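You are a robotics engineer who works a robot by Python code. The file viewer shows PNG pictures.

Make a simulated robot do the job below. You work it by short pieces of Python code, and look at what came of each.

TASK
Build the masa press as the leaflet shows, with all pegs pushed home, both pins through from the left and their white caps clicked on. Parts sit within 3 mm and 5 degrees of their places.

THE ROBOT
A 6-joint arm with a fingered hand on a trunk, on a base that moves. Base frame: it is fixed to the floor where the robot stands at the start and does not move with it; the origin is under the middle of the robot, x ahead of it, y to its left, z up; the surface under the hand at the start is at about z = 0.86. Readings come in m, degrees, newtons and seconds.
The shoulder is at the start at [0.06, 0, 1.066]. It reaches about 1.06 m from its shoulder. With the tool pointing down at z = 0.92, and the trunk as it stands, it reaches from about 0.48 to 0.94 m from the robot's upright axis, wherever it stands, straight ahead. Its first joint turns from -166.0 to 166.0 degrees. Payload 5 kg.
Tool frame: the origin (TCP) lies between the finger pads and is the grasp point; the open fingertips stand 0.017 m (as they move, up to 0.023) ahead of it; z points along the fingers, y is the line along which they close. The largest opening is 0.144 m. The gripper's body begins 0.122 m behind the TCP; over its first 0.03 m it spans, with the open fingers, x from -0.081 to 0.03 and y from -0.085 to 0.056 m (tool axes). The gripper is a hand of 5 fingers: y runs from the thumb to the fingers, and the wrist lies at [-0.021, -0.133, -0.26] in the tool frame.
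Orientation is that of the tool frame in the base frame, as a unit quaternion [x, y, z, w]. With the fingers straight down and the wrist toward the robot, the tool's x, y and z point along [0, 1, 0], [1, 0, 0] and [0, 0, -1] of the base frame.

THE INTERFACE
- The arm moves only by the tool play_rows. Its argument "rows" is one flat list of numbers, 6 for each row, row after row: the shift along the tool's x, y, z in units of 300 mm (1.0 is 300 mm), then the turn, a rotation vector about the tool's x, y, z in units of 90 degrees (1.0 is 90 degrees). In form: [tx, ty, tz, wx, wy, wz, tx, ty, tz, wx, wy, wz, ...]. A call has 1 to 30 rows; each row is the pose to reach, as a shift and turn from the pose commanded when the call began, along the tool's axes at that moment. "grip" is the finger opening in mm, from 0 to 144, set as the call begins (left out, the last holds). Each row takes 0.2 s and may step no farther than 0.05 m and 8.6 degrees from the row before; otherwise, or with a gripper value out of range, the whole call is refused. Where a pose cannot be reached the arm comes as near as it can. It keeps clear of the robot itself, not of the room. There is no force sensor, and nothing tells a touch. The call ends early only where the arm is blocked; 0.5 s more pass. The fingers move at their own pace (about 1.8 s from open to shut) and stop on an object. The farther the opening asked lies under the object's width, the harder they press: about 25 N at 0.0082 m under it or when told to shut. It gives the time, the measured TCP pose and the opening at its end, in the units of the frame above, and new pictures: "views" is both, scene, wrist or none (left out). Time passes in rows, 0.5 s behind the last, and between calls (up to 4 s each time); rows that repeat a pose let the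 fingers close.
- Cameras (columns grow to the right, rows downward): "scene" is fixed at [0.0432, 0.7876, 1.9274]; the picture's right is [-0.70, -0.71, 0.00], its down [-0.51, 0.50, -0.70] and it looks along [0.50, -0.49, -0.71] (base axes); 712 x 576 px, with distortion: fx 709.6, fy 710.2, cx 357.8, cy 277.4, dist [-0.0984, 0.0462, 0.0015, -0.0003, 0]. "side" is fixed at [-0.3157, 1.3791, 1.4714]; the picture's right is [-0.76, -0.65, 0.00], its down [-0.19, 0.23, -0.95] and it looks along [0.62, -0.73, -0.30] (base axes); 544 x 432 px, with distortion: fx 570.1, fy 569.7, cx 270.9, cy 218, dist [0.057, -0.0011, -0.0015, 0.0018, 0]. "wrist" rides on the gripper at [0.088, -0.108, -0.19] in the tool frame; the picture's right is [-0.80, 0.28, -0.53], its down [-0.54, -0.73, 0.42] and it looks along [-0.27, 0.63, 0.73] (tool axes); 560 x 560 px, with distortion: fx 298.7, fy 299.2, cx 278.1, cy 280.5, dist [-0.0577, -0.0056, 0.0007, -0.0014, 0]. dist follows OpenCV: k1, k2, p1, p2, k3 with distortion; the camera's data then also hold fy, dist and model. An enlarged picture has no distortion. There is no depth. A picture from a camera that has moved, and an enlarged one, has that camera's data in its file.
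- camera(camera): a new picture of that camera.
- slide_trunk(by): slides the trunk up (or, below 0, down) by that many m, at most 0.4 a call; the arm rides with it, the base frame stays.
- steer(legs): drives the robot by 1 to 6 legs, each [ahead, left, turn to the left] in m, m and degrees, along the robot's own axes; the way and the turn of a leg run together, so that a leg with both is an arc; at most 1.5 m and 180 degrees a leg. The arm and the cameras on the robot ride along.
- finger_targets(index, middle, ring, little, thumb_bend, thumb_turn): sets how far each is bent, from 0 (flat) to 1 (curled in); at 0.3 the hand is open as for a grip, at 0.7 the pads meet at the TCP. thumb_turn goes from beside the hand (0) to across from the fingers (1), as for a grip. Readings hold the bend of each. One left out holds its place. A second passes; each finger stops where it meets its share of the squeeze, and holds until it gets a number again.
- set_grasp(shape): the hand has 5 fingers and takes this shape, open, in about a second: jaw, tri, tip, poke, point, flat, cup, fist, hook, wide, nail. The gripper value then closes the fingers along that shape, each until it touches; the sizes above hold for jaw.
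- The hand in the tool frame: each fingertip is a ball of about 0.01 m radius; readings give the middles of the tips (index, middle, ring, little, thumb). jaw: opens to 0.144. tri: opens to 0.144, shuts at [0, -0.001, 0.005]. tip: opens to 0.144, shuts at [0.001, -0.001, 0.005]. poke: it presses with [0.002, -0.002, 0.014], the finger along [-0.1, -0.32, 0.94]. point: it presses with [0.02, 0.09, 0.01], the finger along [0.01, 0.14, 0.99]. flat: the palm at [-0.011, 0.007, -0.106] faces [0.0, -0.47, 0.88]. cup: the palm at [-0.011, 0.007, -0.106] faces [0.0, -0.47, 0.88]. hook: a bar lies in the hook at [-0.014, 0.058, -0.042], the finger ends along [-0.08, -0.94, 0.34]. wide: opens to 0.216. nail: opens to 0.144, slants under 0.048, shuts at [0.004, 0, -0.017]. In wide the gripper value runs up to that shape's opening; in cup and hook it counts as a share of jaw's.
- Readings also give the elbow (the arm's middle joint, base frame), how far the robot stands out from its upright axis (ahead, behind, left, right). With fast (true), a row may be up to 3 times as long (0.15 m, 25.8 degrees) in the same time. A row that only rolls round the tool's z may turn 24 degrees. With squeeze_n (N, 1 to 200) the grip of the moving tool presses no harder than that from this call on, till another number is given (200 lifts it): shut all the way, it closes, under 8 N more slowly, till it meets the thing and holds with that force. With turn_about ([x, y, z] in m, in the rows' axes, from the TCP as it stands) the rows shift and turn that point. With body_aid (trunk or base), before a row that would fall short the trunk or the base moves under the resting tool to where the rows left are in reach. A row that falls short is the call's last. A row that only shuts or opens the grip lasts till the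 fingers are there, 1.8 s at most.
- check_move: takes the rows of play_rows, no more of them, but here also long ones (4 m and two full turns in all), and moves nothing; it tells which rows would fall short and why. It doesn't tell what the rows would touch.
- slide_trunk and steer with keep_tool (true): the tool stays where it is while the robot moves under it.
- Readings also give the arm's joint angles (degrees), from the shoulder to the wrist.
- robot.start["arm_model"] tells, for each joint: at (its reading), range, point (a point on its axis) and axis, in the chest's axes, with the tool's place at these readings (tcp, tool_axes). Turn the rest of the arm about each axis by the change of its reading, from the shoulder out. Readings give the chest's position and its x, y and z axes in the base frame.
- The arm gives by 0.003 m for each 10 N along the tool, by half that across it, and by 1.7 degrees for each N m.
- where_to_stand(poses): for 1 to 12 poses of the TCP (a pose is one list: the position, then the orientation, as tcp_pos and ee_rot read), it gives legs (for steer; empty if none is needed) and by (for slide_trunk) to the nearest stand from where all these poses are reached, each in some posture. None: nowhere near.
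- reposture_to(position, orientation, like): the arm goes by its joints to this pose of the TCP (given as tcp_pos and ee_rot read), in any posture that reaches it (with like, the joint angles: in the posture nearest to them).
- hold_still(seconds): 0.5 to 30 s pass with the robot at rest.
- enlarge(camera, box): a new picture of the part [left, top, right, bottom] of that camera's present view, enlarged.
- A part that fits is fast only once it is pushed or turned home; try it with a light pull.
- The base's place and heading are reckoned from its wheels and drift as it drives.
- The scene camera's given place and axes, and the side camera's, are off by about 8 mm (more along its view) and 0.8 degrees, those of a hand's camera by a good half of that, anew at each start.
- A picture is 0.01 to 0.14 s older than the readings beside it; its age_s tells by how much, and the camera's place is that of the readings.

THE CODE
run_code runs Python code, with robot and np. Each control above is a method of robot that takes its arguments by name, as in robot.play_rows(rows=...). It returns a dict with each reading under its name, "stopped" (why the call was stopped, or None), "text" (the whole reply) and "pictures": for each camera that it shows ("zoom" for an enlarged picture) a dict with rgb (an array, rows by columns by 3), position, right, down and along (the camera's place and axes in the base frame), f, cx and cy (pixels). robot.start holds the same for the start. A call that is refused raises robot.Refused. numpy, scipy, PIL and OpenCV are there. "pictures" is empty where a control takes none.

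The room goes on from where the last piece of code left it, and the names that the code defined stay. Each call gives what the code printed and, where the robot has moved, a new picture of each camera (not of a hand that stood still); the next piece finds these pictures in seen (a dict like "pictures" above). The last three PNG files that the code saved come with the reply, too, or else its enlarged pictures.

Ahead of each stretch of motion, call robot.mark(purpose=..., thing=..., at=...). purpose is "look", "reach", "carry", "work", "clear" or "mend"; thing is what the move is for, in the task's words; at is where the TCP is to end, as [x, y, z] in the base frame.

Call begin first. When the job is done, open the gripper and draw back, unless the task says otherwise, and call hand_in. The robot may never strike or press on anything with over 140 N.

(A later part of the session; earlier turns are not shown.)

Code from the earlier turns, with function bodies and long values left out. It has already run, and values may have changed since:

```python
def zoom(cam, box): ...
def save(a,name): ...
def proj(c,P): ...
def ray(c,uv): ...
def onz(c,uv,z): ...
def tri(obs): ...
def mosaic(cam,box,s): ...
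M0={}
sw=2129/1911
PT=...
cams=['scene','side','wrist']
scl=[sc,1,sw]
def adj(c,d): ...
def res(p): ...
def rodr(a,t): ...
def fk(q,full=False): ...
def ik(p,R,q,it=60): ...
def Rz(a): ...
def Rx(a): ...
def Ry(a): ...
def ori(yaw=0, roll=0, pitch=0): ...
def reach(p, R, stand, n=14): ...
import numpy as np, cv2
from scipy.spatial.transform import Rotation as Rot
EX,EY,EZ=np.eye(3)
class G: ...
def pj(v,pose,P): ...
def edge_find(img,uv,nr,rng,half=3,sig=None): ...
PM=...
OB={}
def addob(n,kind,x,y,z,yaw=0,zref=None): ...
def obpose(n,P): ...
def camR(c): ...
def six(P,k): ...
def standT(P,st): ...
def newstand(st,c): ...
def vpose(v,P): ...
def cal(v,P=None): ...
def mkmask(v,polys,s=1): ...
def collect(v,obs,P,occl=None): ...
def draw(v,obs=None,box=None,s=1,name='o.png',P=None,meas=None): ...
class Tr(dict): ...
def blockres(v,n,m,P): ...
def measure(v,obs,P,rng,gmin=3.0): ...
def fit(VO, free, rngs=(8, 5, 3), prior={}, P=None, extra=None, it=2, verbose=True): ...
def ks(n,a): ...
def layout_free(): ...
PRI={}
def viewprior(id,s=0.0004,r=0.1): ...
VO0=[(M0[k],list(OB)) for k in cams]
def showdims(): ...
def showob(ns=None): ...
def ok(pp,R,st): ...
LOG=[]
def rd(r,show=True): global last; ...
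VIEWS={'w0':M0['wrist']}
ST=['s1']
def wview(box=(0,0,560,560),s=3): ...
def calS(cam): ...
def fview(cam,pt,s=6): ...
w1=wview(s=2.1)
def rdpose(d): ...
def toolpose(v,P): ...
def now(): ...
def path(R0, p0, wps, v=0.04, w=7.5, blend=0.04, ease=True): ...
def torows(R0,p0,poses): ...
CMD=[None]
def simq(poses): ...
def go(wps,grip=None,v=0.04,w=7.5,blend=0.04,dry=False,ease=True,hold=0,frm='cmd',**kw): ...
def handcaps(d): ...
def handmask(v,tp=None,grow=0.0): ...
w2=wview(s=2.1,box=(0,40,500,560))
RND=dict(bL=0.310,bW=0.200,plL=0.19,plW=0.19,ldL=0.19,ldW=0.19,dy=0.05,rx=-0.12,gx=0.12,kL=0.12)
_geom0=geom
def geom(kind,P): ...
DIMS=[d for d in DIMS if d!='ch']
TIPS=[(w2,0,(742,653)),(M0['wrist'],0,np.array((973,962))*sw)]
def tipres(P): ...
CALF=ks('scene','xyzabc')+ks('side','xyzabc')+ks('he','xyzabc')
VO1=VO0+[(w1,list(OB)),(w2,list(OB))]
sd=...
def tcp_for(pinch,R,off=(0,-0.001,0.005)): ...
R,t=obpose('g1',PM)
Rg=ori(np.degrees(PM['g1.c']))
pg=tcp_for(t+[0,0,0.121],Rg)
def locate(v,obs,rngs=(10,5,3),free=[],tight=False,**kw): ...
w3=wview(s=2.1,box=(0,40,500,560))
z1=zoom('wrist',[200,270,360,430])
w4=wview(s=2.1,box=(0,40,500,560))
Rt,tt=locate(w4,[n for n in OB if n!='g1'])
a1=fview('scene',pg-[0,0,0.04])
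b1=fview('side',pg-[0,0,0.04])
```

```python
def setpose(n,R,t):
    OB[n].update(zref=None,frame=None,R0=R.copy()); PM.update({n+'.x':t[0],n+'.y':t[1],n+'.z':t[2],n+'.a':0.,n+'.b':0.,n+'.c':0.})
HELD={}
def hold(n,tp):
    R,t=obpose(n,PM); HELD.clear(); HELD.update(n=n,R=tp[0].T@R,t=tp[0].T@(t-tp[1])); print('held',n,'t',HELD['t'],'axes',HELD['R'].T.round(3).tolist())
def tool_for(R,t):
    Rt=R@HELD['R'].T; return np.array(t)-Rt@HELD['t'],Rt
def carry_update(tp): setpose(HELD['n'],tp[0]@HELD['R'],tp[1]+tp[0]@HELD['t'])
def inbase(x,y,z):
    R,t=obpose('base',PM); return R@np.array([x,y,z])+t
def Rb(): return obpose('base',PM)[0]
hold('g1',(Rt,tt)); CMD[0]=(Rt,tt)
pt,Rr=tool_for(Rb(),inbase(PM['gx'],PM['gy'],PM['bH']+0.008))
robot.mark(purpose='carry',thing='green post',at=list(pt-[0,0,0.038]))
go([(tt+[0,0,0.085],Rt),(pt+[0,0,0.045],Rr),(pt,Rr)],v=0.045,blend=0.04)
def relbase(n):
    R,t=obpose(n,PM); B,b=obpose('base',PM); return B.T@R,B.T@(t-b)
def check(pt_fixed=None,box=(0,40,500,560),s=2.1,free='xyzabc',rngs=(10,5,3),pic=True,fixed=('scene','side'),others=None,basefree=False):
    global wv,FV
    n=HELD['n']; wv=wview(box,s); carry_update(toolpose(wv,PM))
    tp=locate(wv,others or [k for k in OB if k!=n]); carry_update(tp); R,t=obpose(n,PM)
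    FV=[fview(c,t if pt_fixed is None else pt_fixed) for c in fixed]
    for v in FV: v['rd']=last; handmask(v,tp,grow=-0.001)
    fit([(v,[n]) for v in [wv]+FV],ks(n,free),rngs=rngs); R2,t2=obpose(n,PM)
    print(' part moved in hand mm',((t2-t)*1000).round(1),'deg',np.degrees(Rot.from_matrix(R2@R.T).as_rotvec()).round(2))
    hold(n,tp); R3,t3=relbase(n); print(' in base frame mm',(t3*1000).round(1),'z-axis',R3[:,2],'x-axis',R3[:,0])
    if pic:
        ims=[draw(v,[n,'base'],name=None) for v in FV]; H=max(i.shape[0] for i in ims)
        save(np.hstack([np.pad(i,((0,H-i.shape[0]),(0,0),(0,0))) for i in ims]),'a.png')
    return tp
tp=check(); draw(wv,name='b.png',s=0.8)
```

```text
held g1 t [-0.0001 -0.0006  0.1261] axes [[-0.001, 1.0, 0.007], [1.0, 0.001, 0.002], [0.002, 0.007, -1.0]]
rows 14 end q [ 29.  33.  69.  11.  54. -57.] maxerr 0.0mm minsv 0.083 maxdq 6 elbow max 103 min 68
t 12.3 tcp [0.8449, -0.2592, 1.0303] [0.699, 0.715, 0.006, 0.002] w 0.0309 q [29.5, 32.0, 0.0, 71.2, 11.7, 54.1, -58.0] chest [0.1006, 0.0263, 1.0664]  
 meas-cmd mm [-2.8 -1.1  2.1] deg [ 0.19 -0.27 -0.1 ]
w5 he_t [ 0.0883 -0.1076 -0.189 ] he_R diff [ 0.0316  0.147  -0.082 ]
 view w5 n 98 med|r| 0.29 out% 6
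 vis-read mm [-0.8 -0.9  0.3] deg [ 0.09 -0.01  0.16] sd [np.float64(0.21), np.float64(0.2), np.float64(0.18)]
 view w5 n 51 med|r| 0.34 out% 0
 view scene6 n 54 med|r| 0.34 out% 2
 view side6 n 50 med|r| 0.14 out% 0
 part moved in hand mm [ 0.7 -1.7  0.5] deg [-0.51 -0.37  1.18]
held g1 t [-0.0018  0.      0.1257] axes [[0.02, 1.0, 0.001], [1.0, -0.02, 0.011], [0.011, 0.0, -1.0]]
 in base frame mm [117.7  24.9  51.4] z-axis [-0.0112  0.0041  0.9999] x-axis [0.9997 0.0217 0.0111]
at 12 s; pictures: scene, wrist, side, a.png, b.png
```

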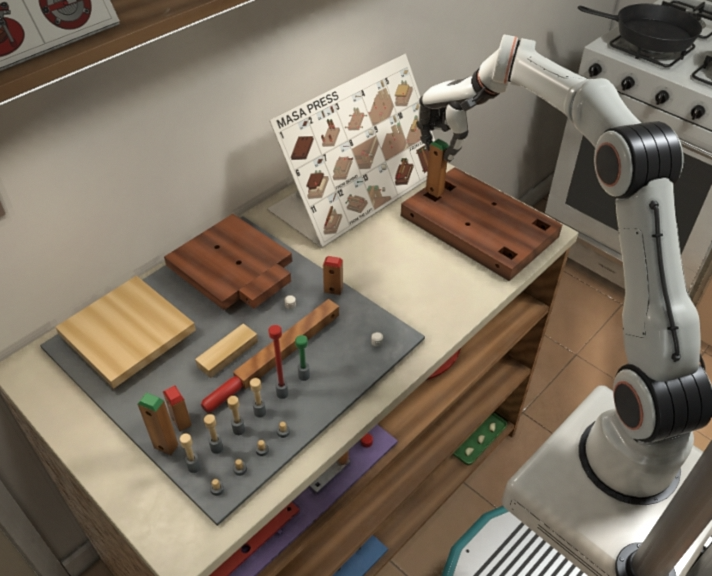

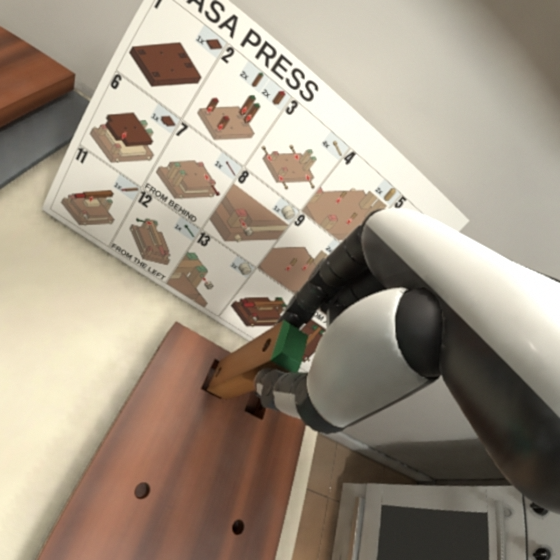

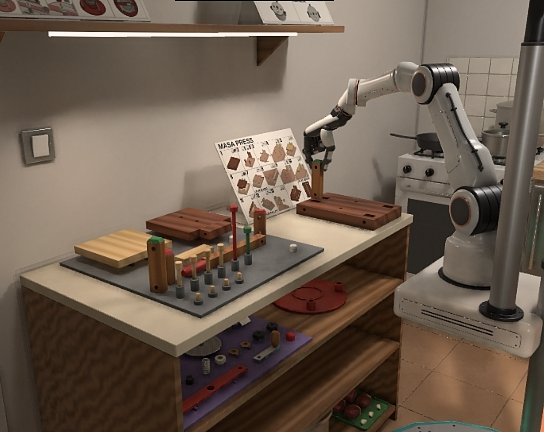

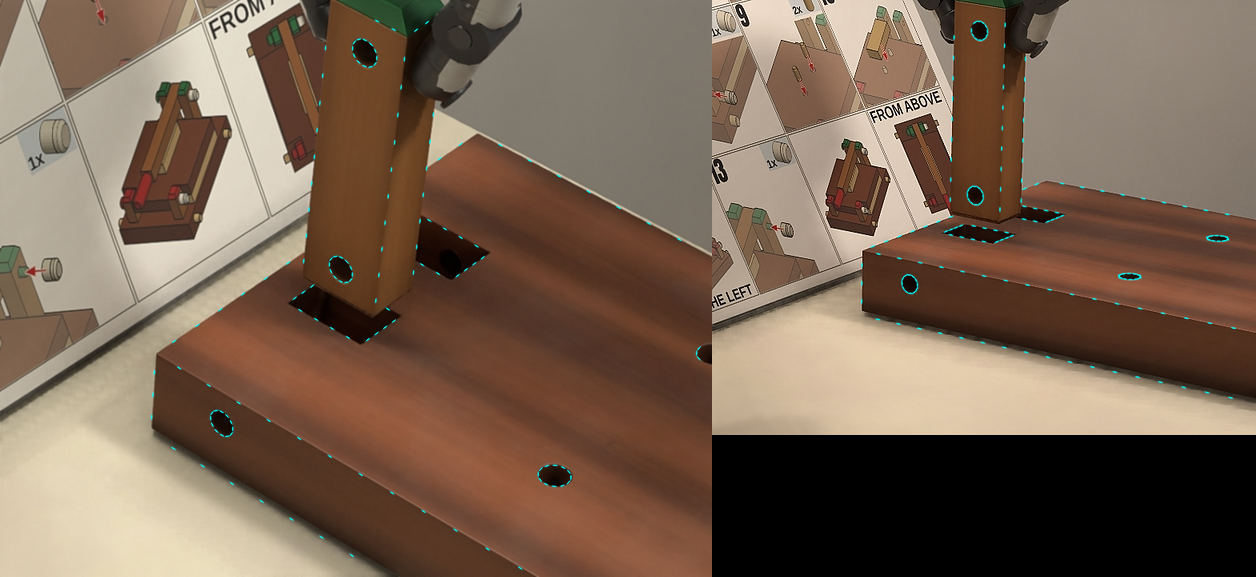

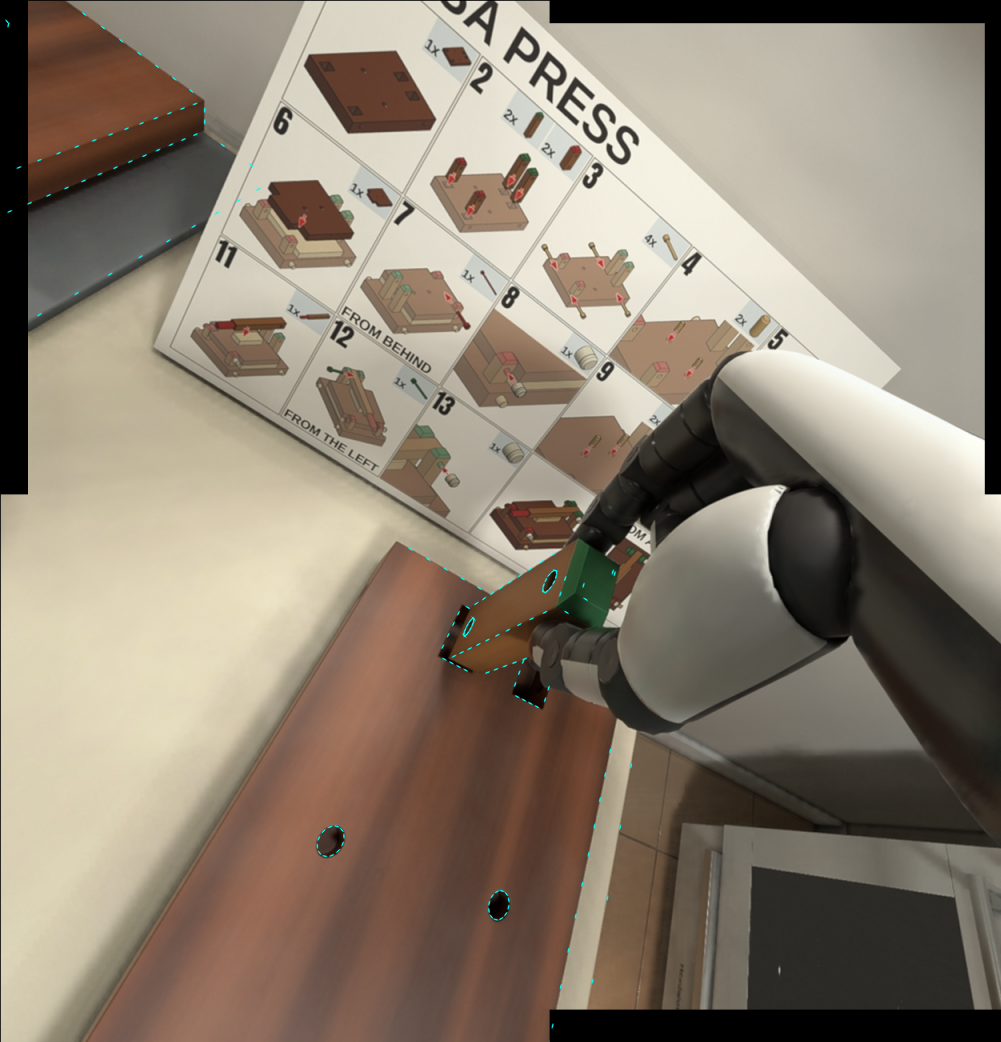

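```python
CMD[0]=tp
robot.mark(purpose='carry',thing='green post',at=list(tool_for(Rb(),inbase(PM['gx'],PM['gy'],0.0105))[0]))
go([tool_for(Rb(),inbase(PM['gx'],PM['gy'],PM['bH']+0.002))],v=0.006)
tp=check(box=(100,260,380,540),s=2)
```

```text
rows 4 end q [ 29.  33.  71.  11.  54. -56.] maxerr 0.0mm minsv 0.085 maxdq 1 elbow max 71 min 71
t 13.6 tcp [0.8472, -0.2547, 1.0195] [0.706, 0.708, 0.002, -0.001] w 0.0309 q [28.6, 32.8, 0.0, 71.3, 10.6, 52.6, -55.1] chest [0.1006, 0.0263, 1.0664]  
 meas-cmd mm [-0.7  2.8 -2.2] deg [-0.4  -0.06 -0.05]
w6 he_t [ 0.0859 -0.1058 -0.1898] he_R diff [0.0111 0.199  0.0827]
 view w6 n 71 med|r| 0.61 out% 6
 vis-read mm [ 1.5 -0.6 -0.2] deg [-0.31 -0.13  0.06] sd [np.float64(0.43), np.float64(0.24), np.float64(0.28)]
 view w6 n 51 med|r| 0.36 out% 0
 view scene7 n 54 med|r| 0.5 out% 0
 view side7 n 50 med|r| 0.39 out% 0
 part moved in hand mm [-0.6  0.3  1.2] deg [-0.04 -0.07 -0.2 ]
held g1 t [-0.0015 -0.0006  0.1244] axes [[0.017, 1.0, -0.001], [1.0, -0.017, 0.012], [0.012, -0.001, -1.0]]
 in base frame mm [120.8  28.9  41.4] z-axis [-0.0043  0.0131  0.9999] x-axis [ 1.     -0.0034  0.0043]
at 14 s; pictures: scene, wrist, side, a.png
```

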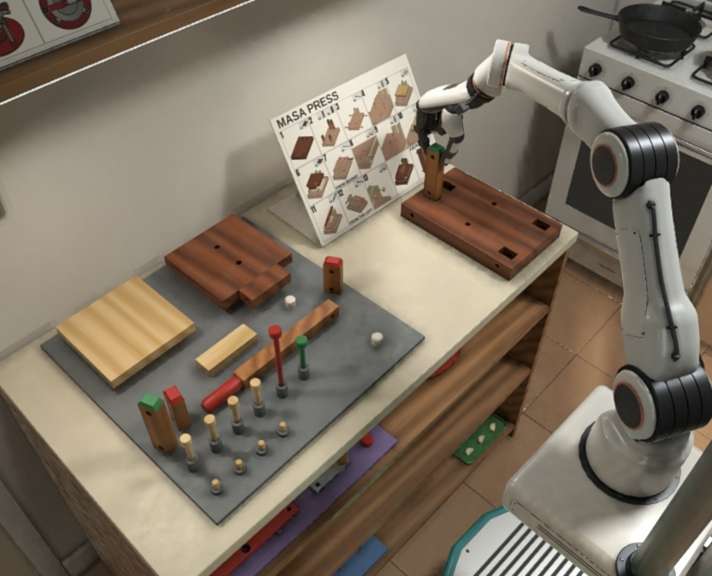

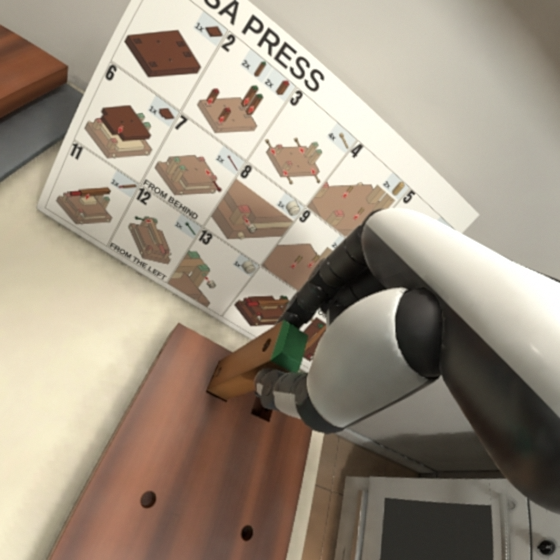

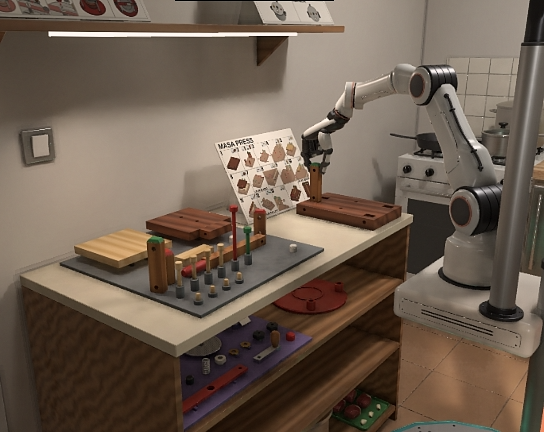

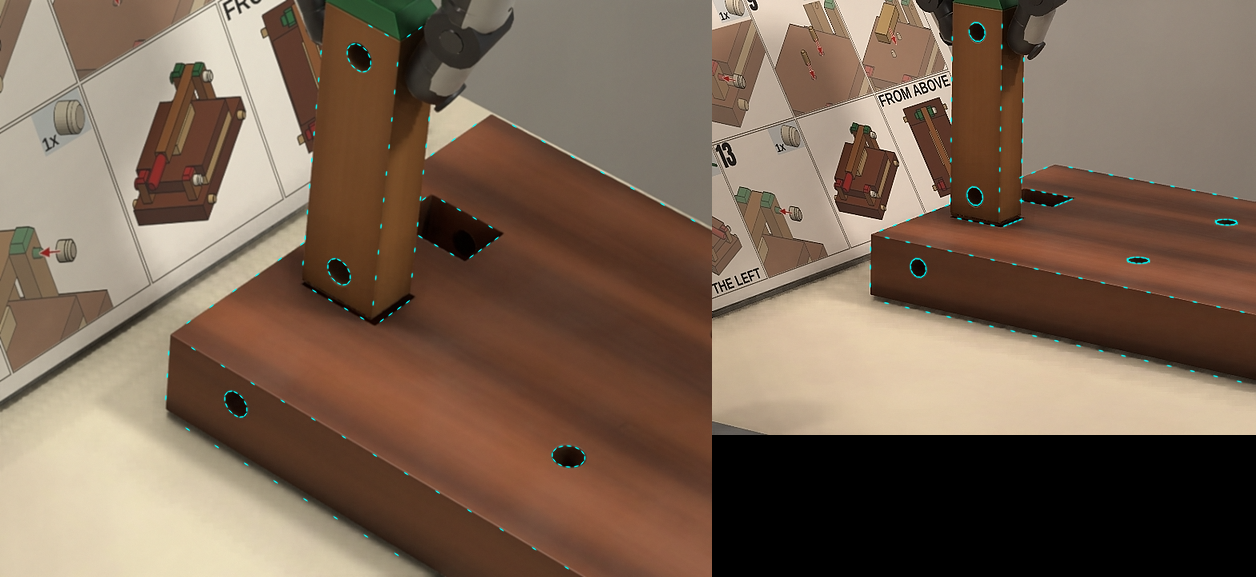

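```python
_geom1=geom
def geom(kind,P):
    g=G()
    if kind=='leaf': # origin bottom-left of the face; x along -y, y up the slope, z the normal
        W,H=P['fW'],P['fH']; g.line([0,0,0],[0,H,0],EZ,None,14); g.line([0,H,0],[W,H,0],EZ,None,18); g.line([W,0,0],[W,H,0],EZ,None,14)
        g.boxes.append((np.array([0,0,-0.004]),np.array([W,H,0.0]))); return g
    if kind=='base':
        L,W,H=P['bL']/2,P['bW']/2,P['bH']; g.box([-L,-W,0],[L,W,H],n=(24,16,4),skip=('z-',))
        for s in (1,-1):
            g.rect([P['rx'],s*P['ry'],H],P['pkx']/2,P['pky']/2); g.rect([P['gx'],s*P['gy'],H],P['pkx']/2,P['pky']/2)
            g.hole([0,s*P['dy'],H],EZ,P['dr'],16)
            for x in (P['rx'],P['gx']): g.hole([x,s*W,P['sz']],s*EY,P['sr'],16)
        return g
    return _geom1(kind,P)
Cs={k:cal(M0[k]) for k in cams}
F={n:tri([(Cs[cams[i]],np.array(PT[n][i])*scl[i]) for i in range(3)])[0] for n in('fTL','fTR','fBL')}; print(F)
ex=F['fTR']-F['fTL']; ey=F['fTL']-F['fBL']; PM['fW']=np.linalg.norm(ex); PM['fH']=np.linalg.norm(ey); ex/=PM['fW']; ey-=ex*(ex@ey); ey/=np.linalg.norm(ey)
addob('leaf','leaf',0,0,0); setpose('leaf',np.array([ex,ey,np.cross(ex,ey)]).T,F['fBL'])
w5=VIEWS['w5']; w6=wview(s=2.1,box=(0,0,520,560)); handmask(w6)
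STATIC=[n for n in OB if n!='g1']
for v in (M0['scene'],M0['side'],M0['wrist'],w1,w2,w3,w4): v['occl']=STATIC+['g1old']
addob('g1old','gpost',0.7032,0.1347,0,58.87,'m'); addob('g1w5','gpost',0,0,0); Rt5,t5=toolpose(w5,PM); setpose('g1w5',Rt5@HELD['R'],t5+Rt5@HELD['t']); w5['occl']=STATIC+['g1w5']
for v in [w6]+FV: v['occl']=STATIC+['g1']
VO=[(v,STATIC+['g1old']) for v in (M0['scene'],M0['side'],M0['wrist'],w1,w2,w3)]+[(w4,STATIC),(w5,STATIC)]+[(v,STATIC+['g1']) for v in [w6]+FV]
for v in (w1,w2,w3,w4,w5,w6): viewprior(v['id'],0.0007,0.12)
PRI['s1.x']=PRI['s1.y']=(0,0.002)
LF_=[k for k in layout_free() if k.split('.')[0] not in('g1','g1w5','leaf')]
sd=fit(VO,[d for d in DIMS]+['fW','fH']+LF_+ks('leaf','xyzabc')+ks('g1','xyzabc')+CALF+ks('s1','xyzabc')+sum([ks(v['id'],'xyzabc') for v in (M0['wrist'],w1,w2,w3,w4,w5,w6)],[]),prior=PRI,rngs=(5,3),it=2)
del OB['g1old'],OB['g1w5']
showdims(); showob(['table','base','r1','g2','r2'])
for k in('scene','side','he','s1','w0','w1','w2','w3','w4','w5',w6['id']): print(k,six(PM,k)[:3],np.degrees(six(PM,k)[3:]))
R3,t3=relbase('g1'); print(t3*1000,R3[:,2],R3[:,0])
```

```text
{'fTL': array([1.0753, 0.0183, 1.1202]), 'fTR': array([ 1.0768, -0.4015,  1.1193]), 'fBL': array([0.9256, 0.0186, 0.8601])}
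w7 he_t [ 0.0859 -0.1058 -0.1898] he_R diff [0.0111 0.199  0.0827]
 view sc0 n 1516 med|r| 0.27 out% 2
 view sd0 n 1516 med|r| 0.24 out% 2
 view w0 n 869 med|r| 0.25 out% 1
 view w1 n 755 med|r| 0.24 out% 1
 view w2 n 1002 med|r| 0.29 out% 4
 view w3 n 943 med|r| 0.31 out% 2
 view w4 n 882 med|r| 0.32 out% 2
 view w5 n 133 med|r| 0.21 out% 0
 view w7 n 208 med|r| 0.36 out% 1
 view scene7 n 144 med|r| 0.22 out% 0
 view side7 n 163 med|r| 0.19 out% 0
tz=854.7  mh=10.2  bL=310.0  bW=199.9  bH=40.4  pkx=37.0  pky=24.8  rx=-120.1  ry=65.1  gx=120.2  gy=28.2  dy=50.1  dr=6.3  sz=25.8  sr=5.6  plL=190.1  plW=190.0  plH=21.4  ldL=190.0  ldW=189.8  ldH=25.4  tbL=41.1  tbW=103.9  lh1=35.1  lh2=-35.0  lpx=-120.3  lpz=12.8  kL=119.8  kW=39.7  kH=23.9  vL=250.2  vW=29.6  vH=27.9  vpx=19.5  vhr=13.5  poX=35.5  poY=23.7  gH=132.8  rH=81.2  capH=8.0  capI=5.5  h0=15.6  gh1=116.8  rh1=65.6  por=5.6  mL=539.7  mW=530.5  tW=1140.5  tT=30.0  pgHr=8.9  pgHh=16.1  pgr=5.0  pnHr=10.8  pnHh=13.1  pnr=4.8  dwr=6.0  cpr=10.9  cpH=19.6  sockH=29.9  sockr=10.6  dsockH=9.7  dsockr=11.2  dch=1.2  cch=2.6
table [ 0.5544 -0.4426  0.8547] [0.   0.   1.68]
base [ 0.7277 -0.2885  0.8547] [0.   0.   1.47]
r1 [0.8082 0.0978 0.8649] [ 0.    0.   32.18]
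g2 [0.7379 0.5614 0.8649] [ 0.    0.   22.15]
r2 [0.7614 0.5132 0.8649] [ 0.    0.   -9.57]
scene [0.0062 0.0021 0.0011] [-0.574  -0.0523 -0.4049]
side [ 0.0091 -0.0037 -0.005 ] [ 0.4249 -0.1028 -0.5073]
he [ 0.0052 -0.0021 -0.0012] [-0.3867  0.5654 -0.2189]
s1 [-0.0007 -0.0009  0.0001] [ 0.0037 -0.0017  0.0205]
w0 [ 0.      0.     -0.0002] [-0.143   0.0594 -0.0042]
w1 [-0.0005  0.0006 -0.0002] [-0.1066  0.0204  0.0569]
w2 [-0.0009  0.0003  0.0004] [ 0.1483  0.078  -0.0982]
w3 [ 0.0002  0.0001 -0.0005] [ 0.0685  0.0485 -0.0026]
w4 [ 0.0006 -0.0006  0.0003] [ 0.0814 -0.0305 -0.0006]
w5 [-0.0011  0.0001  0.0002] [ 0.0519 -0.0284  0.1318]
w7 [ 0.0016 -0.0005  0.0003] [ 0.0426  0.1036 -0.074 ]
[121.3221  28.3346  40.4009] [-0.0015  0.0076  1.    ] [ 1.     -0.0021  0.0015]
at 14 s; pictures: 132_zoom.png, 133_zoom.png, 134_zoom.png
```

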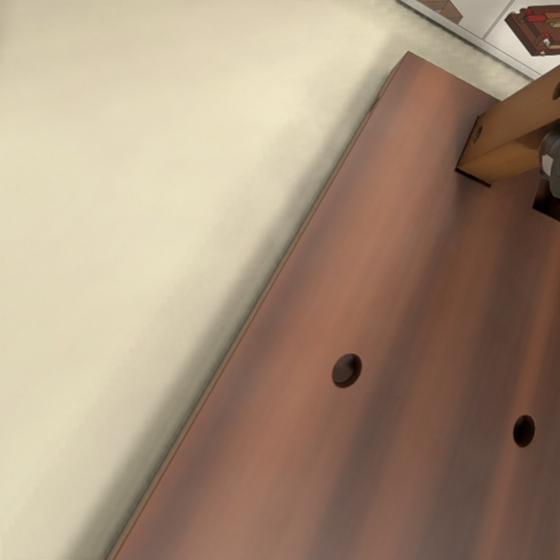

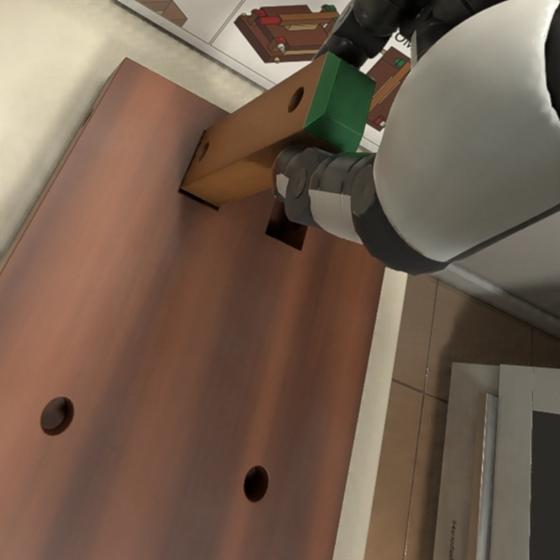

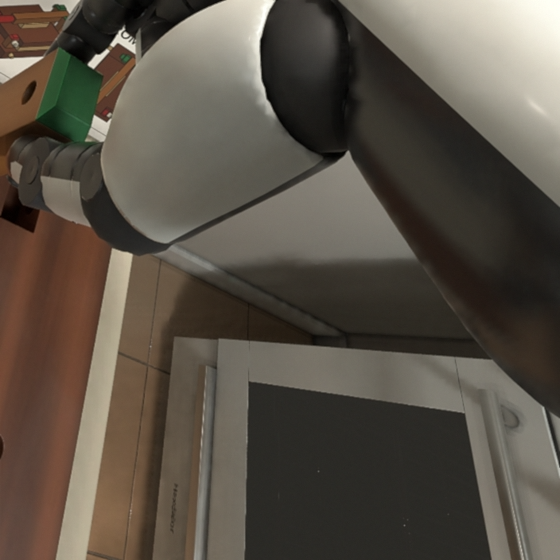

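```python
tp=toolpose(w6,PM); hold('g1',tp); CMD[0]=tp
for v in (M0['scene'],M0['side'],M0['wrist'],w1,w2,w3,w4,w5,w6): v['occl']=STATIC
def dot(): save(np.zeros((8,8,3),np.uint8),'dot.png')
pt,Rr=tool_for(Rb(),inbase(PM['gx'],PM['gy'],0.039)); pt2,_=tool_for(Rb(),inbase(PM['gx'],PM['gy'],0.028))
go([(pt,Rr),(pt2,Rr)],v=0.005,blend=0.002)
tp=check()
```

```text
held g1 t [-0.0018  0.      0.1248] axes [[0.022, 1.0, -0.002], [1.0, -0.022, 0.013], [0.013, -0.002, -1.0]]
rows 5 end q [ 29.  34.  72.  12.  52. -56.] maxerr 0.0mm minsv 0.085 maxdq 0 elbow max 72 min 71
t 15.0 tcp [0.849, -0.2584, 1.0081] [0.707, 0.707, 0.005, -0.006] w 0.0309 q [29.1, 33.7, 0.0, 71.5, 12.1, 52.1, -56.2] chest [0.1006, 0.0262, 1.0664]  
 meas-cmd mm [ 1.1 -2.   0.7] deg [ 0.17 -0.04 -0.21]
w8 he_t [ 0.0869 -0.1082 -0.1885] he_R diff [ 0.0156  0.2567 -0.0528]
 view w8 n 122 med|r| 0.25 out% 0
 vis-read mm [-0.4 -0.1 -0.5] deg [ 0.16 -0.07  0.16] sd [np.float64(0.1), np.float64(0.1), np.float64(0.12)]
 view w8 n 46 med|r| 0.28 out% 0
 view scene8 n 47 med|r| 0.3 out% 0
 view side8 n 42 med|r| 0.14 out% 0
 part moved in hand mm [-0.7  1.   0.2] deg [0.48 0.36 0.09]
held g1 t [-0.0008 -0.0006  0.1246] axes [[0.023, 1.0, 0.004], [1.0, -0.023, 0.004], [0.004, 0.004, -1.0]]
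 in base frame mm [120.4  27.8  28.3] z-axis [ 0.0041 -0.0143  0.9999] x-axis [ 1.      0.0008 -0.0041]
at 15 s; pictures: scene, wrist, side, a.png
```

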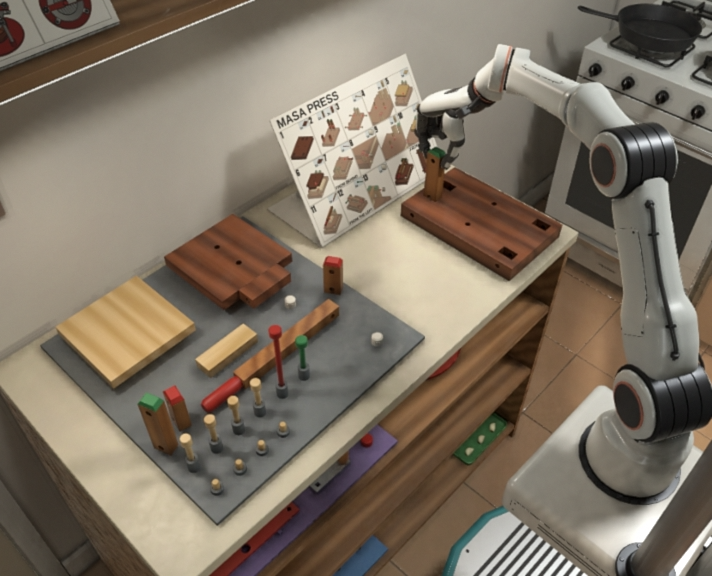

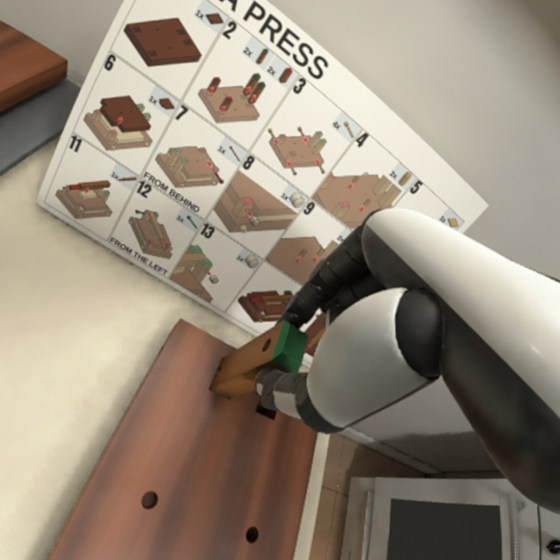

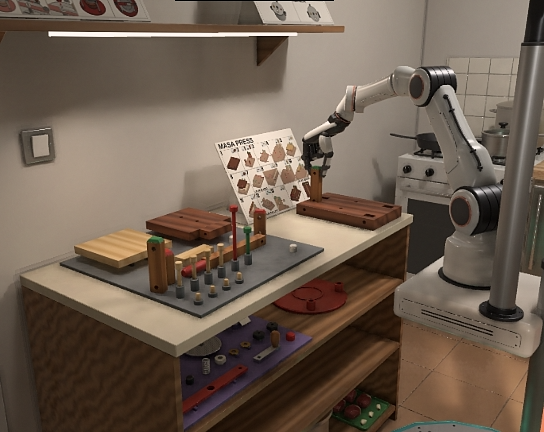

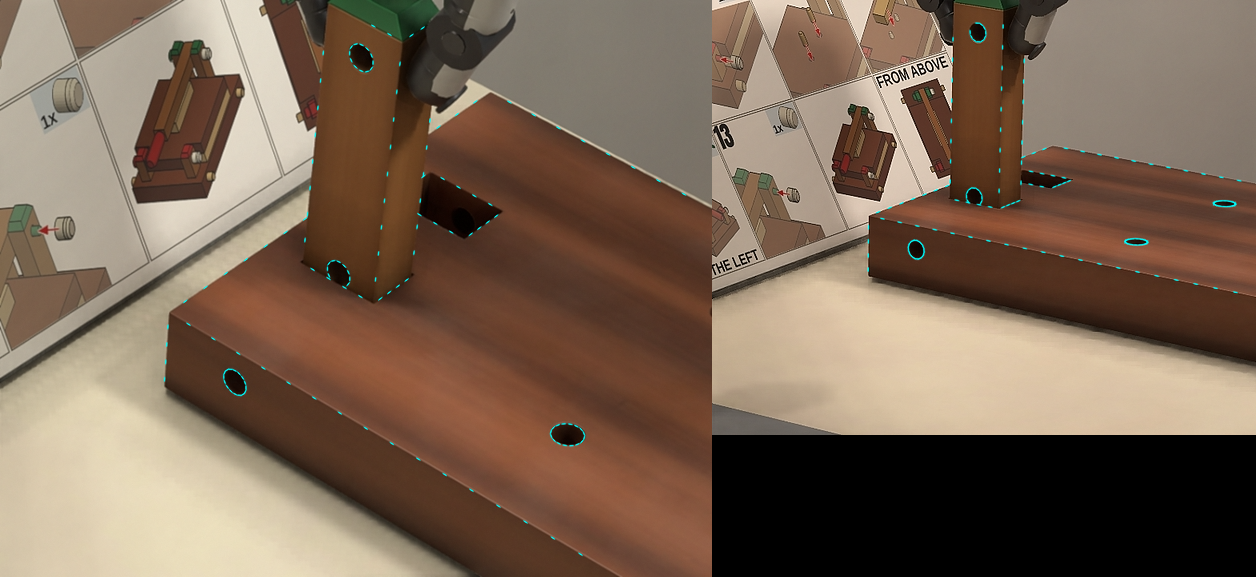

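```python
CH=[np.eye(4)]; CHL=[]   # chain of all commanded steps, to learn how the arm tracks
def T4(R,t): M=np.eye(4); M[:3,:3]=R; M[:3,3]=t; return M
_play=robot.play_rows
def go(wps,grip=None,v=0.04,w=7.5,blend=0.04,dry=False,ease=True,hold=0,force=False,**kw):
    R0,p0=CMD[0] if CMD[0] is not None else now()
    poses=path(R0,p0,wps,v,w,blend,ease); poses+=[poses[-1]]*hold; txt,e=simq(poses); print(txt)
    if dry: return poses
    if e>3 and not force: raise RuntimeError('out of reach')
    while poses:
        part,poses=poses[:30],poses[30:]; a=dict(kw)
        if grip is not None: a['grip']=float(grip)
        r=rd(robot.play_rows(rows=torows(R0,p0,part),**a)); CH[0]=CH[0]@np.linalg.inv(T4(R0,p0))@T4(part[-1][1],part[-1][0]); p0,R0=part[-1]; CMD[0]=(R0,p0); LOG[-1]['chain']=CH[0].copy(); LOG[-1]['st']=ST[0]
        if r['stopped']: print(r['text']); CMD[0]=None; return r
    Rn,pn=now(); print(' meas-cmd mm',((pn-p0)*1000).round(1),'deg',np.degrees(Rot.from_matrix(Rn@R0.T).as_rotvec()).round(2))
    return r
LOG[-1]['chain']=CH[0].copy(); LOG[-1]['st']=ST[0]
pt,Rr=tool_for(Rb(),inbase(PM['gx'],PM['gy'],0.0075))
CMD[0]=(tp[0],tp[1]+[-0.0002,0.001,0])
robot.mark(purpose='work',thing='green post',at=list(pt))
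go([(pt,tp[0])],v=0.007)
tp=check()
```

```text
rows 5 end q [ 29.  34.  74.  14.  49. -57.] maxerr 0.0mm minsv 0.085 maxdq 1 elbow max 74 min 72
t 16.4 tcp [0.8476, -0.2564, 0.9886] [0.706, 0.708, 0.007, -0.004] w 0.0314 q [29.0, 34.0, 0.0, 73.8, 14.2, 49.0, -57.0] chest [0.1003, 0.0264, 1.0665]  
 meas-cmd mm [-0.2 -0.1  1.8] deg [-0.16 -0.26 -0.  ]
w9 he_t [ 0.0874 -0.1071 -0.1906] he_R diff [0.0936 0.1431 0.117 ]
 view w9 n 130 med|r| 0.35 out% 2
 vis-read mm [0.1 0.  0.2] deg [ 0.08  0.03 -0.01] sd [np.float64(0.07), np.float64(0.07), np.float64(0.09)]
 view w9 n 32 med|r| 0.33 out% 0
 view scene9 n 37 med|r| 0.31 out% 0
 view side9 n 33 med|r| 0.19 out% 0
 part moved in hand mm [ 0.1 -1.7  0.4] deg [-0.82  0.07 -0.2 ]
held g1 t [-0.0025 -0.0005  0.1242] axes [[0.02, 1.0, 0.006], [1.0, -0.02, 0.018], [0.019, 0.005, -1.0]]
 in base frame mm [120.2  28.   10. ] z-axis [0.0016 0.0015 1.    ] x-axis [ 1.     -0.0029 -0.0016]
at 16 s; pictures: scene, wrist, side, a.png
```

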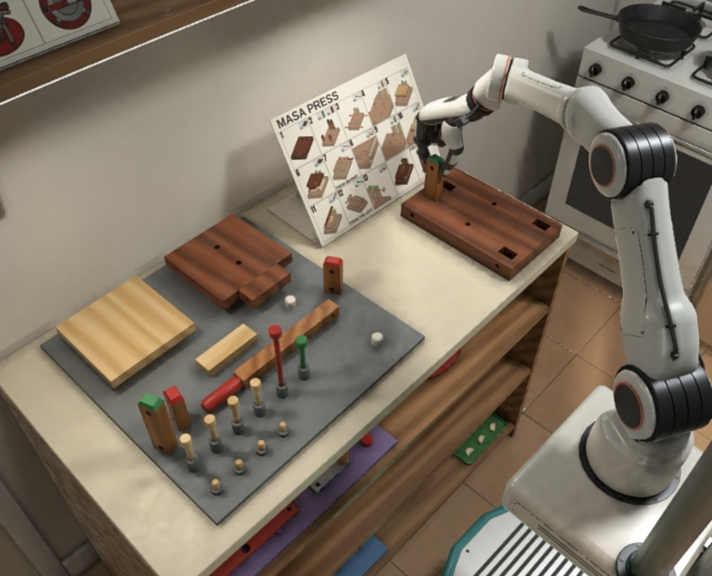

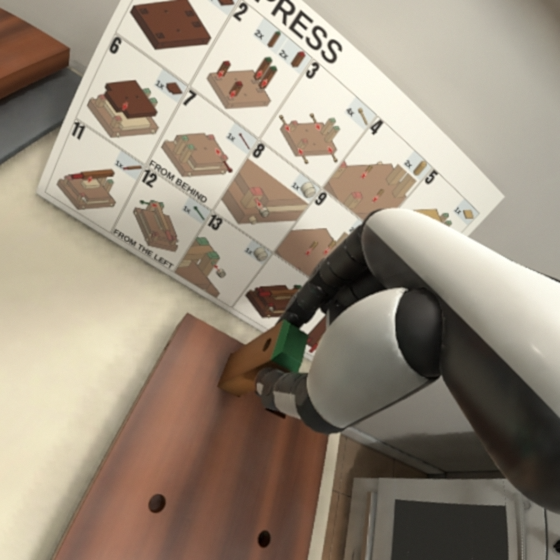

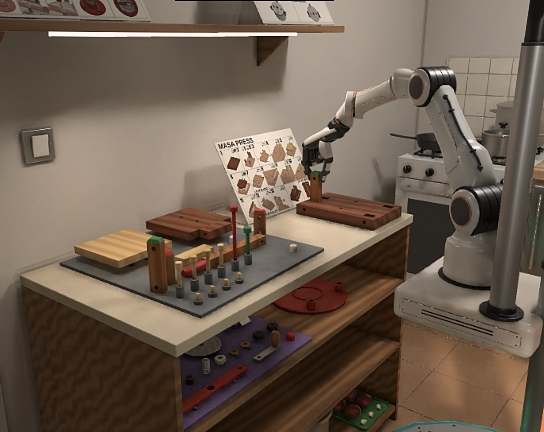

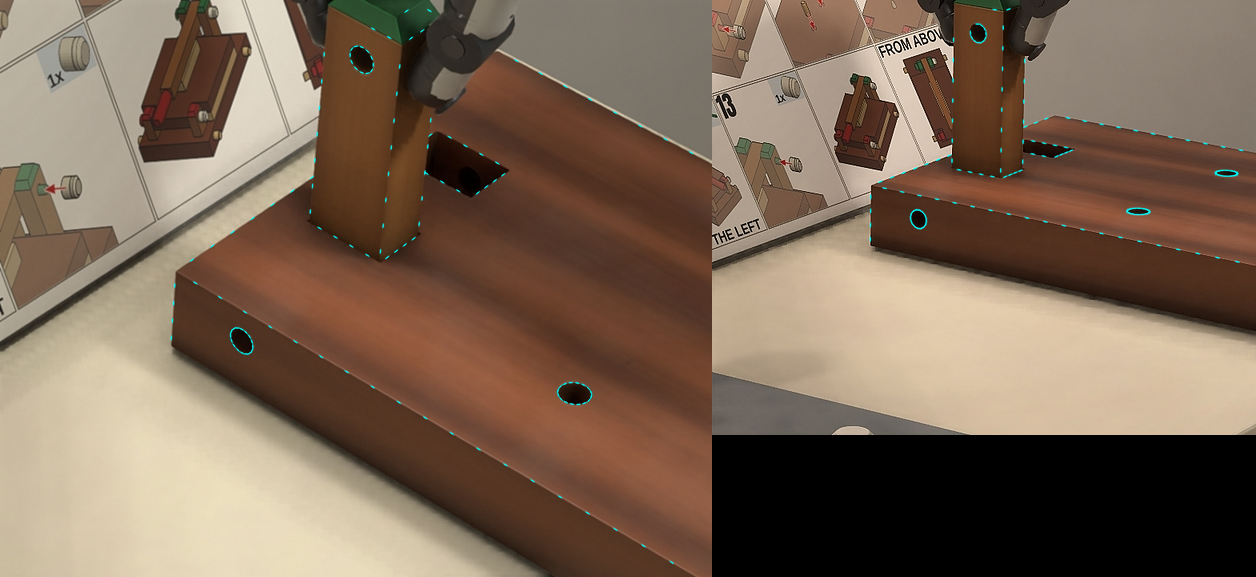

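```python
def go(wps,grip=None,v=0.04,w=7.5,blend=0.04,dry=False,ease=True,hold=0,pre=0,force=False,poses=None,**kw):
    R0,p0=CMD[0] if CMD[0] is not None else now()
    poses=[(p0,R0)]*pre+(poses or path(R0,p0,wps,v,w,blend,ease)); poses+=[poses[-1]]*hold; txt,e=simq(poses); print(txt)
    if dry: return poses
    if e>3 and not force: raise RuntimeError('out of reach')
    while poses:
        part,poses=poses[:30],poses[30:]; a=dict(kw)
        if grip is not None: a['grip']=float(grip)
        r=rd(robot.play_rows(rows=torows(R0,p0,part),**a)); CH[0]=CH[0]@np.linalg.inv(T4(R0,p0))@T4(part[-1][1],part[-1][0]); p0,R0=part[-1]; CMD[0]=(R0,p0); LOG[-1]['chain']=CH[0].copy(); LOG[-1]['st']=ST[0]
        if r['stopped']: print(r['text']); CMD[0]=None; return r
    Rn,pn=now(); print(' meas-cmd mm',((pn-p0)*1000).round(1),'deg',np.degrees(Rot.from_matrix(Rn@R0.T).as_rotvec()).round(2))
    return r
def fixin(n,x,y,z,R=np.eye(3)):
    OB[n].update(zref=None,frame='base',R0=np.array(R,float)); PM.update({n+'.x':x,n+'.y':y,n+'.z':z,n+'.a':0.,n+'.b':0.,n+'.c':0.})
fixin('g1',0.1202,0.028,0.010)
R0,p0=CMD[0]
R,t=obpose('g2',PM); Rg=ori(np.degrees(PM['g2.c'])); pg=tcp_for(t+[0,0,0.121],Rg); print(pg)
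robot.mark(purpose='reach',thing='second green post',at=list(pg))
go([(p0+[0,0,0.075],R0),((0.78,0.1,1.10),ori(10)),((0.77,0.42,1.10),ori(19)),(pg+[0,0,0.075],Rg),(pg,Rg)],grip=62,pre=2,v=0.047,blend=0.035)
def at_grasp(n,loc,box=(0,40,500,560),free=None):
    global wv
    wv=wview(box,2.1); tp=locate(wv,list(OB)); R,t=obpose(n,PM); print(n,'point in tool mm',(tp[0].T@(t+R@np.array(loc)-tp[1])*1000).round(1),'tips',last['fingertips'][0],last['fingertips'][4]); dot(); return tp
tp=at_grasp('g2',[0,0,0.121])
```

```text
[0.7389 0.5618 0.9909]
rows 25 end q [-45.  39.  66. -33.  49.  21.] maxerr 0.0mm minsv 0.074 maxdq 6 elbow max 95 min 61
t 22.9 tcp [0.7398, 0.5649, 0.989] [0.558, 0.83, -0.002, 0.0] w 0.0619 q [-45.2, 38.9, 0.0, 65.6, -33.3, 49.7, 20.9] chest [0.1003, 0.0264, 1.0649]  
 meas-cmd mm [ 0.1  2.5 -1.8] deg [-0.19  0.13  0.05]
w10 he_t [ 0.0874 -0.108  -0.1896] he_R diff [ 0.0688  0.279  -0.0049]
 view w10 n 577 med|r| 0.41 out% 3
 vis-read mm [ 2.   1.2 -0.7] deg [-0.03  0.11 -0.02] sd [np.float64(0.04), np.float64(0.03), np.float64(0.08)]
g2 point in tool mm [-2.6 -4.3  2.5] tips [0.0001, 0.0414, 0.0059] [0.0, -0.0429, 0.0035]
at 23 s; pictures: scene, wrist, side, dot.png
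```

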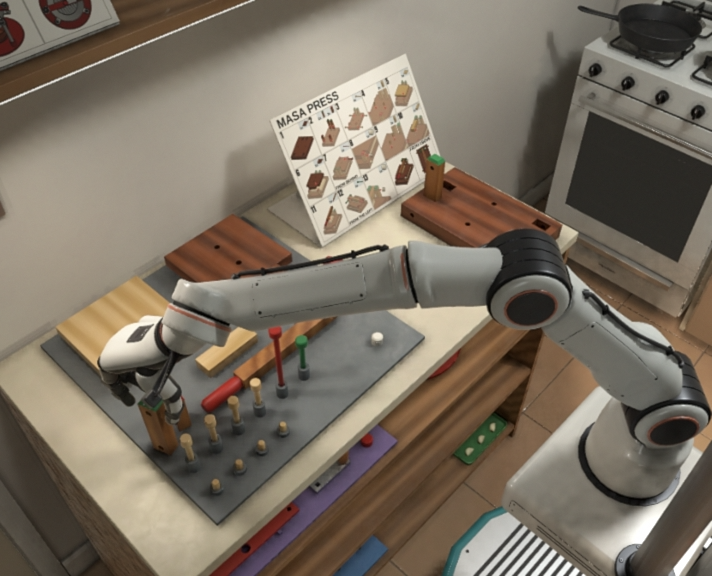

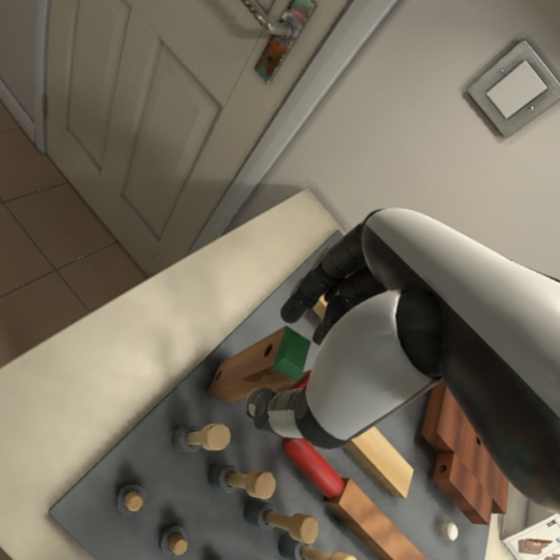

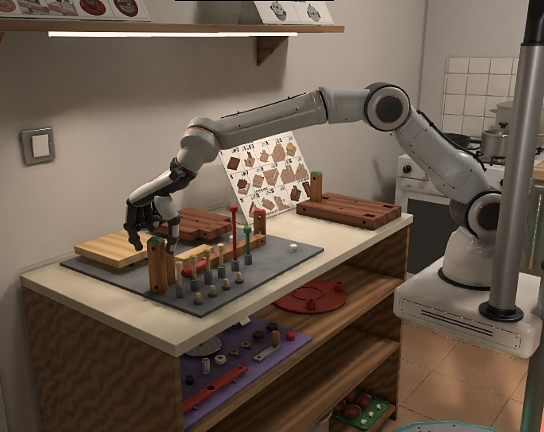

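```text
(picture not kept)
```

```python
def close(force=20,n=3):
    R0,p0=CMD[0]; r=go(None,poses=[(p0,R0)],grip=0,hold=n-1,squeeze_n=force); print(' tips',r['fingertips'][0],r['fingertips'][4]); return r
CMD[0]=tp
go([(pg,Rg)],grip=48)
close(20,2)
wv=wview((0,40,500,560),2.1); tp=locate(wv,[n for n in OB if n!='g2']); fit([(wv,['g2'])],ks('g2','xyzabc'),rngs=(6,3),prior={'g2.z':(0,0.0003)}); showob(['g2']); hold('g2',tp); dot()
```

```text
rows 1 end q [-45.  39.  66. -33.  49.  21.] maxerr 0.0mm minsv 0.078 maxdq 0 elbow max 66 min 66
t 24.3 tcp [0.7372, 0.5588, 0.9914] [0.558, 0.83, 0.001, 0.0] w 0.0451 q [-44.9, 37.5, 0.0, 67.8, -33.2, 48.3, 21.6] chest [0.1003, 0.0264, 1.0649]  
 meas-cmd mm [-2.5 -3.7  0.6] deg [ 0.1  -0.07  0.05]
rows 2 end q [-45.  39.  66. -33.  49.  21.] maxerr 0.0mm minsv 0.078 maxdq 2 elbow max 66 min 66
t 26.0 tcp [0.7371, 0.5589, 0.9911] [0.558, 0.83, 0.001, 0.0] w 0.0309 q [-44.9, 37.5, 0.0, 67.8, -33.2, 48.3, 21.6] chest [0.1003, 0.0265, 1.0648]  
 meas-cmd mm [-2.6 -3.6  0.3] deg [ 0.1  -0.07  0.05]
 tips [-0.0006, 0.0241, 0.0061] [0.0001, -0.0271, 0.0035]
w11 he_t [ 0.086  -0.1085 -0.1896] he_R diff [0.0144 0.1938 0.1293]
 view w11 n 447 med|r| 1.0 out% 14
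 vis-read mm [2.3 1.9 0.5] deg [-0.07  0.37  0.11] sd [np.float64(0.06), np.float64(0.06), np.float64(0.13)]
 view w11 n 51 med|r| 0.28 out% 0
g2 [0.7372 0.5609 0.865 ] [-0.11  0.47 21.78]
held g2 t [ 0.0009 -0.0004  0.1267] axes [[-0.009, 1.0, 0.003], [1.0, 0.009, 0.004], [0.004, 0.003, -1.0]]
at 26 s; pictures: scene, wrist, side, dot.png
```

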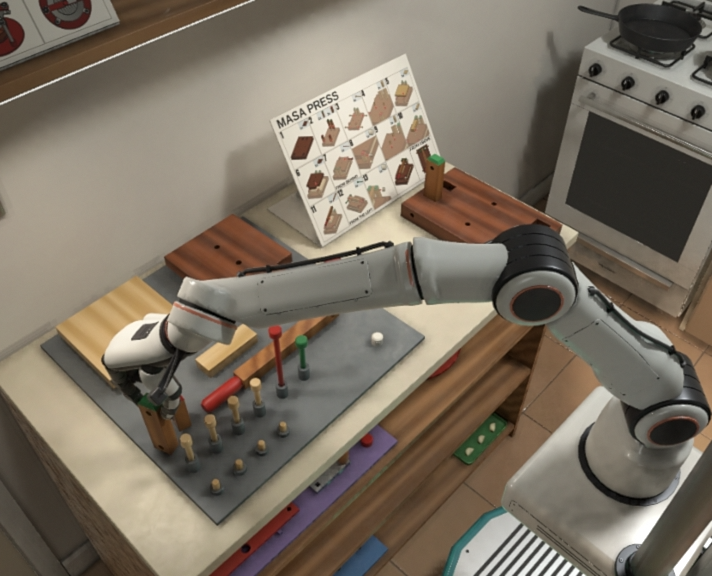

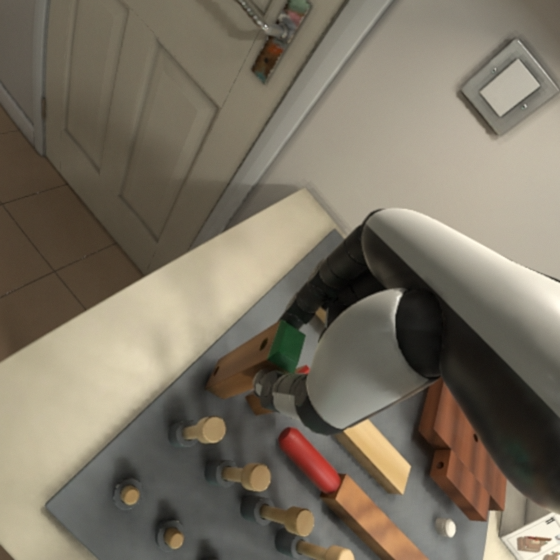

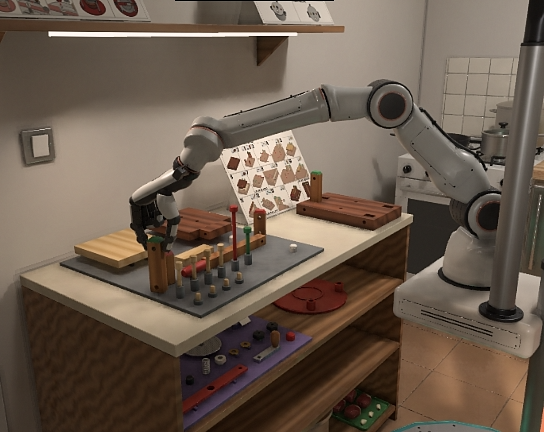

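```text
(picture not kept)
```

```python
tp=locate(wv,[n for n in OB if n!='g2'],rngs=(12,9,6,4,3)); draw(wv,box=(100,600,1250,1303),name='a.png')
```

```text
view w11 n 539 med|r| 0.46 out% 3
 vis-read mm [ 3.2  1.2 -0.8] deg [ 0.   -0.02 -0.06] sd [np.float64(0.04), np.float64(0.04), np.float64(0.09)]
at 26 s; pictures: a.png
```

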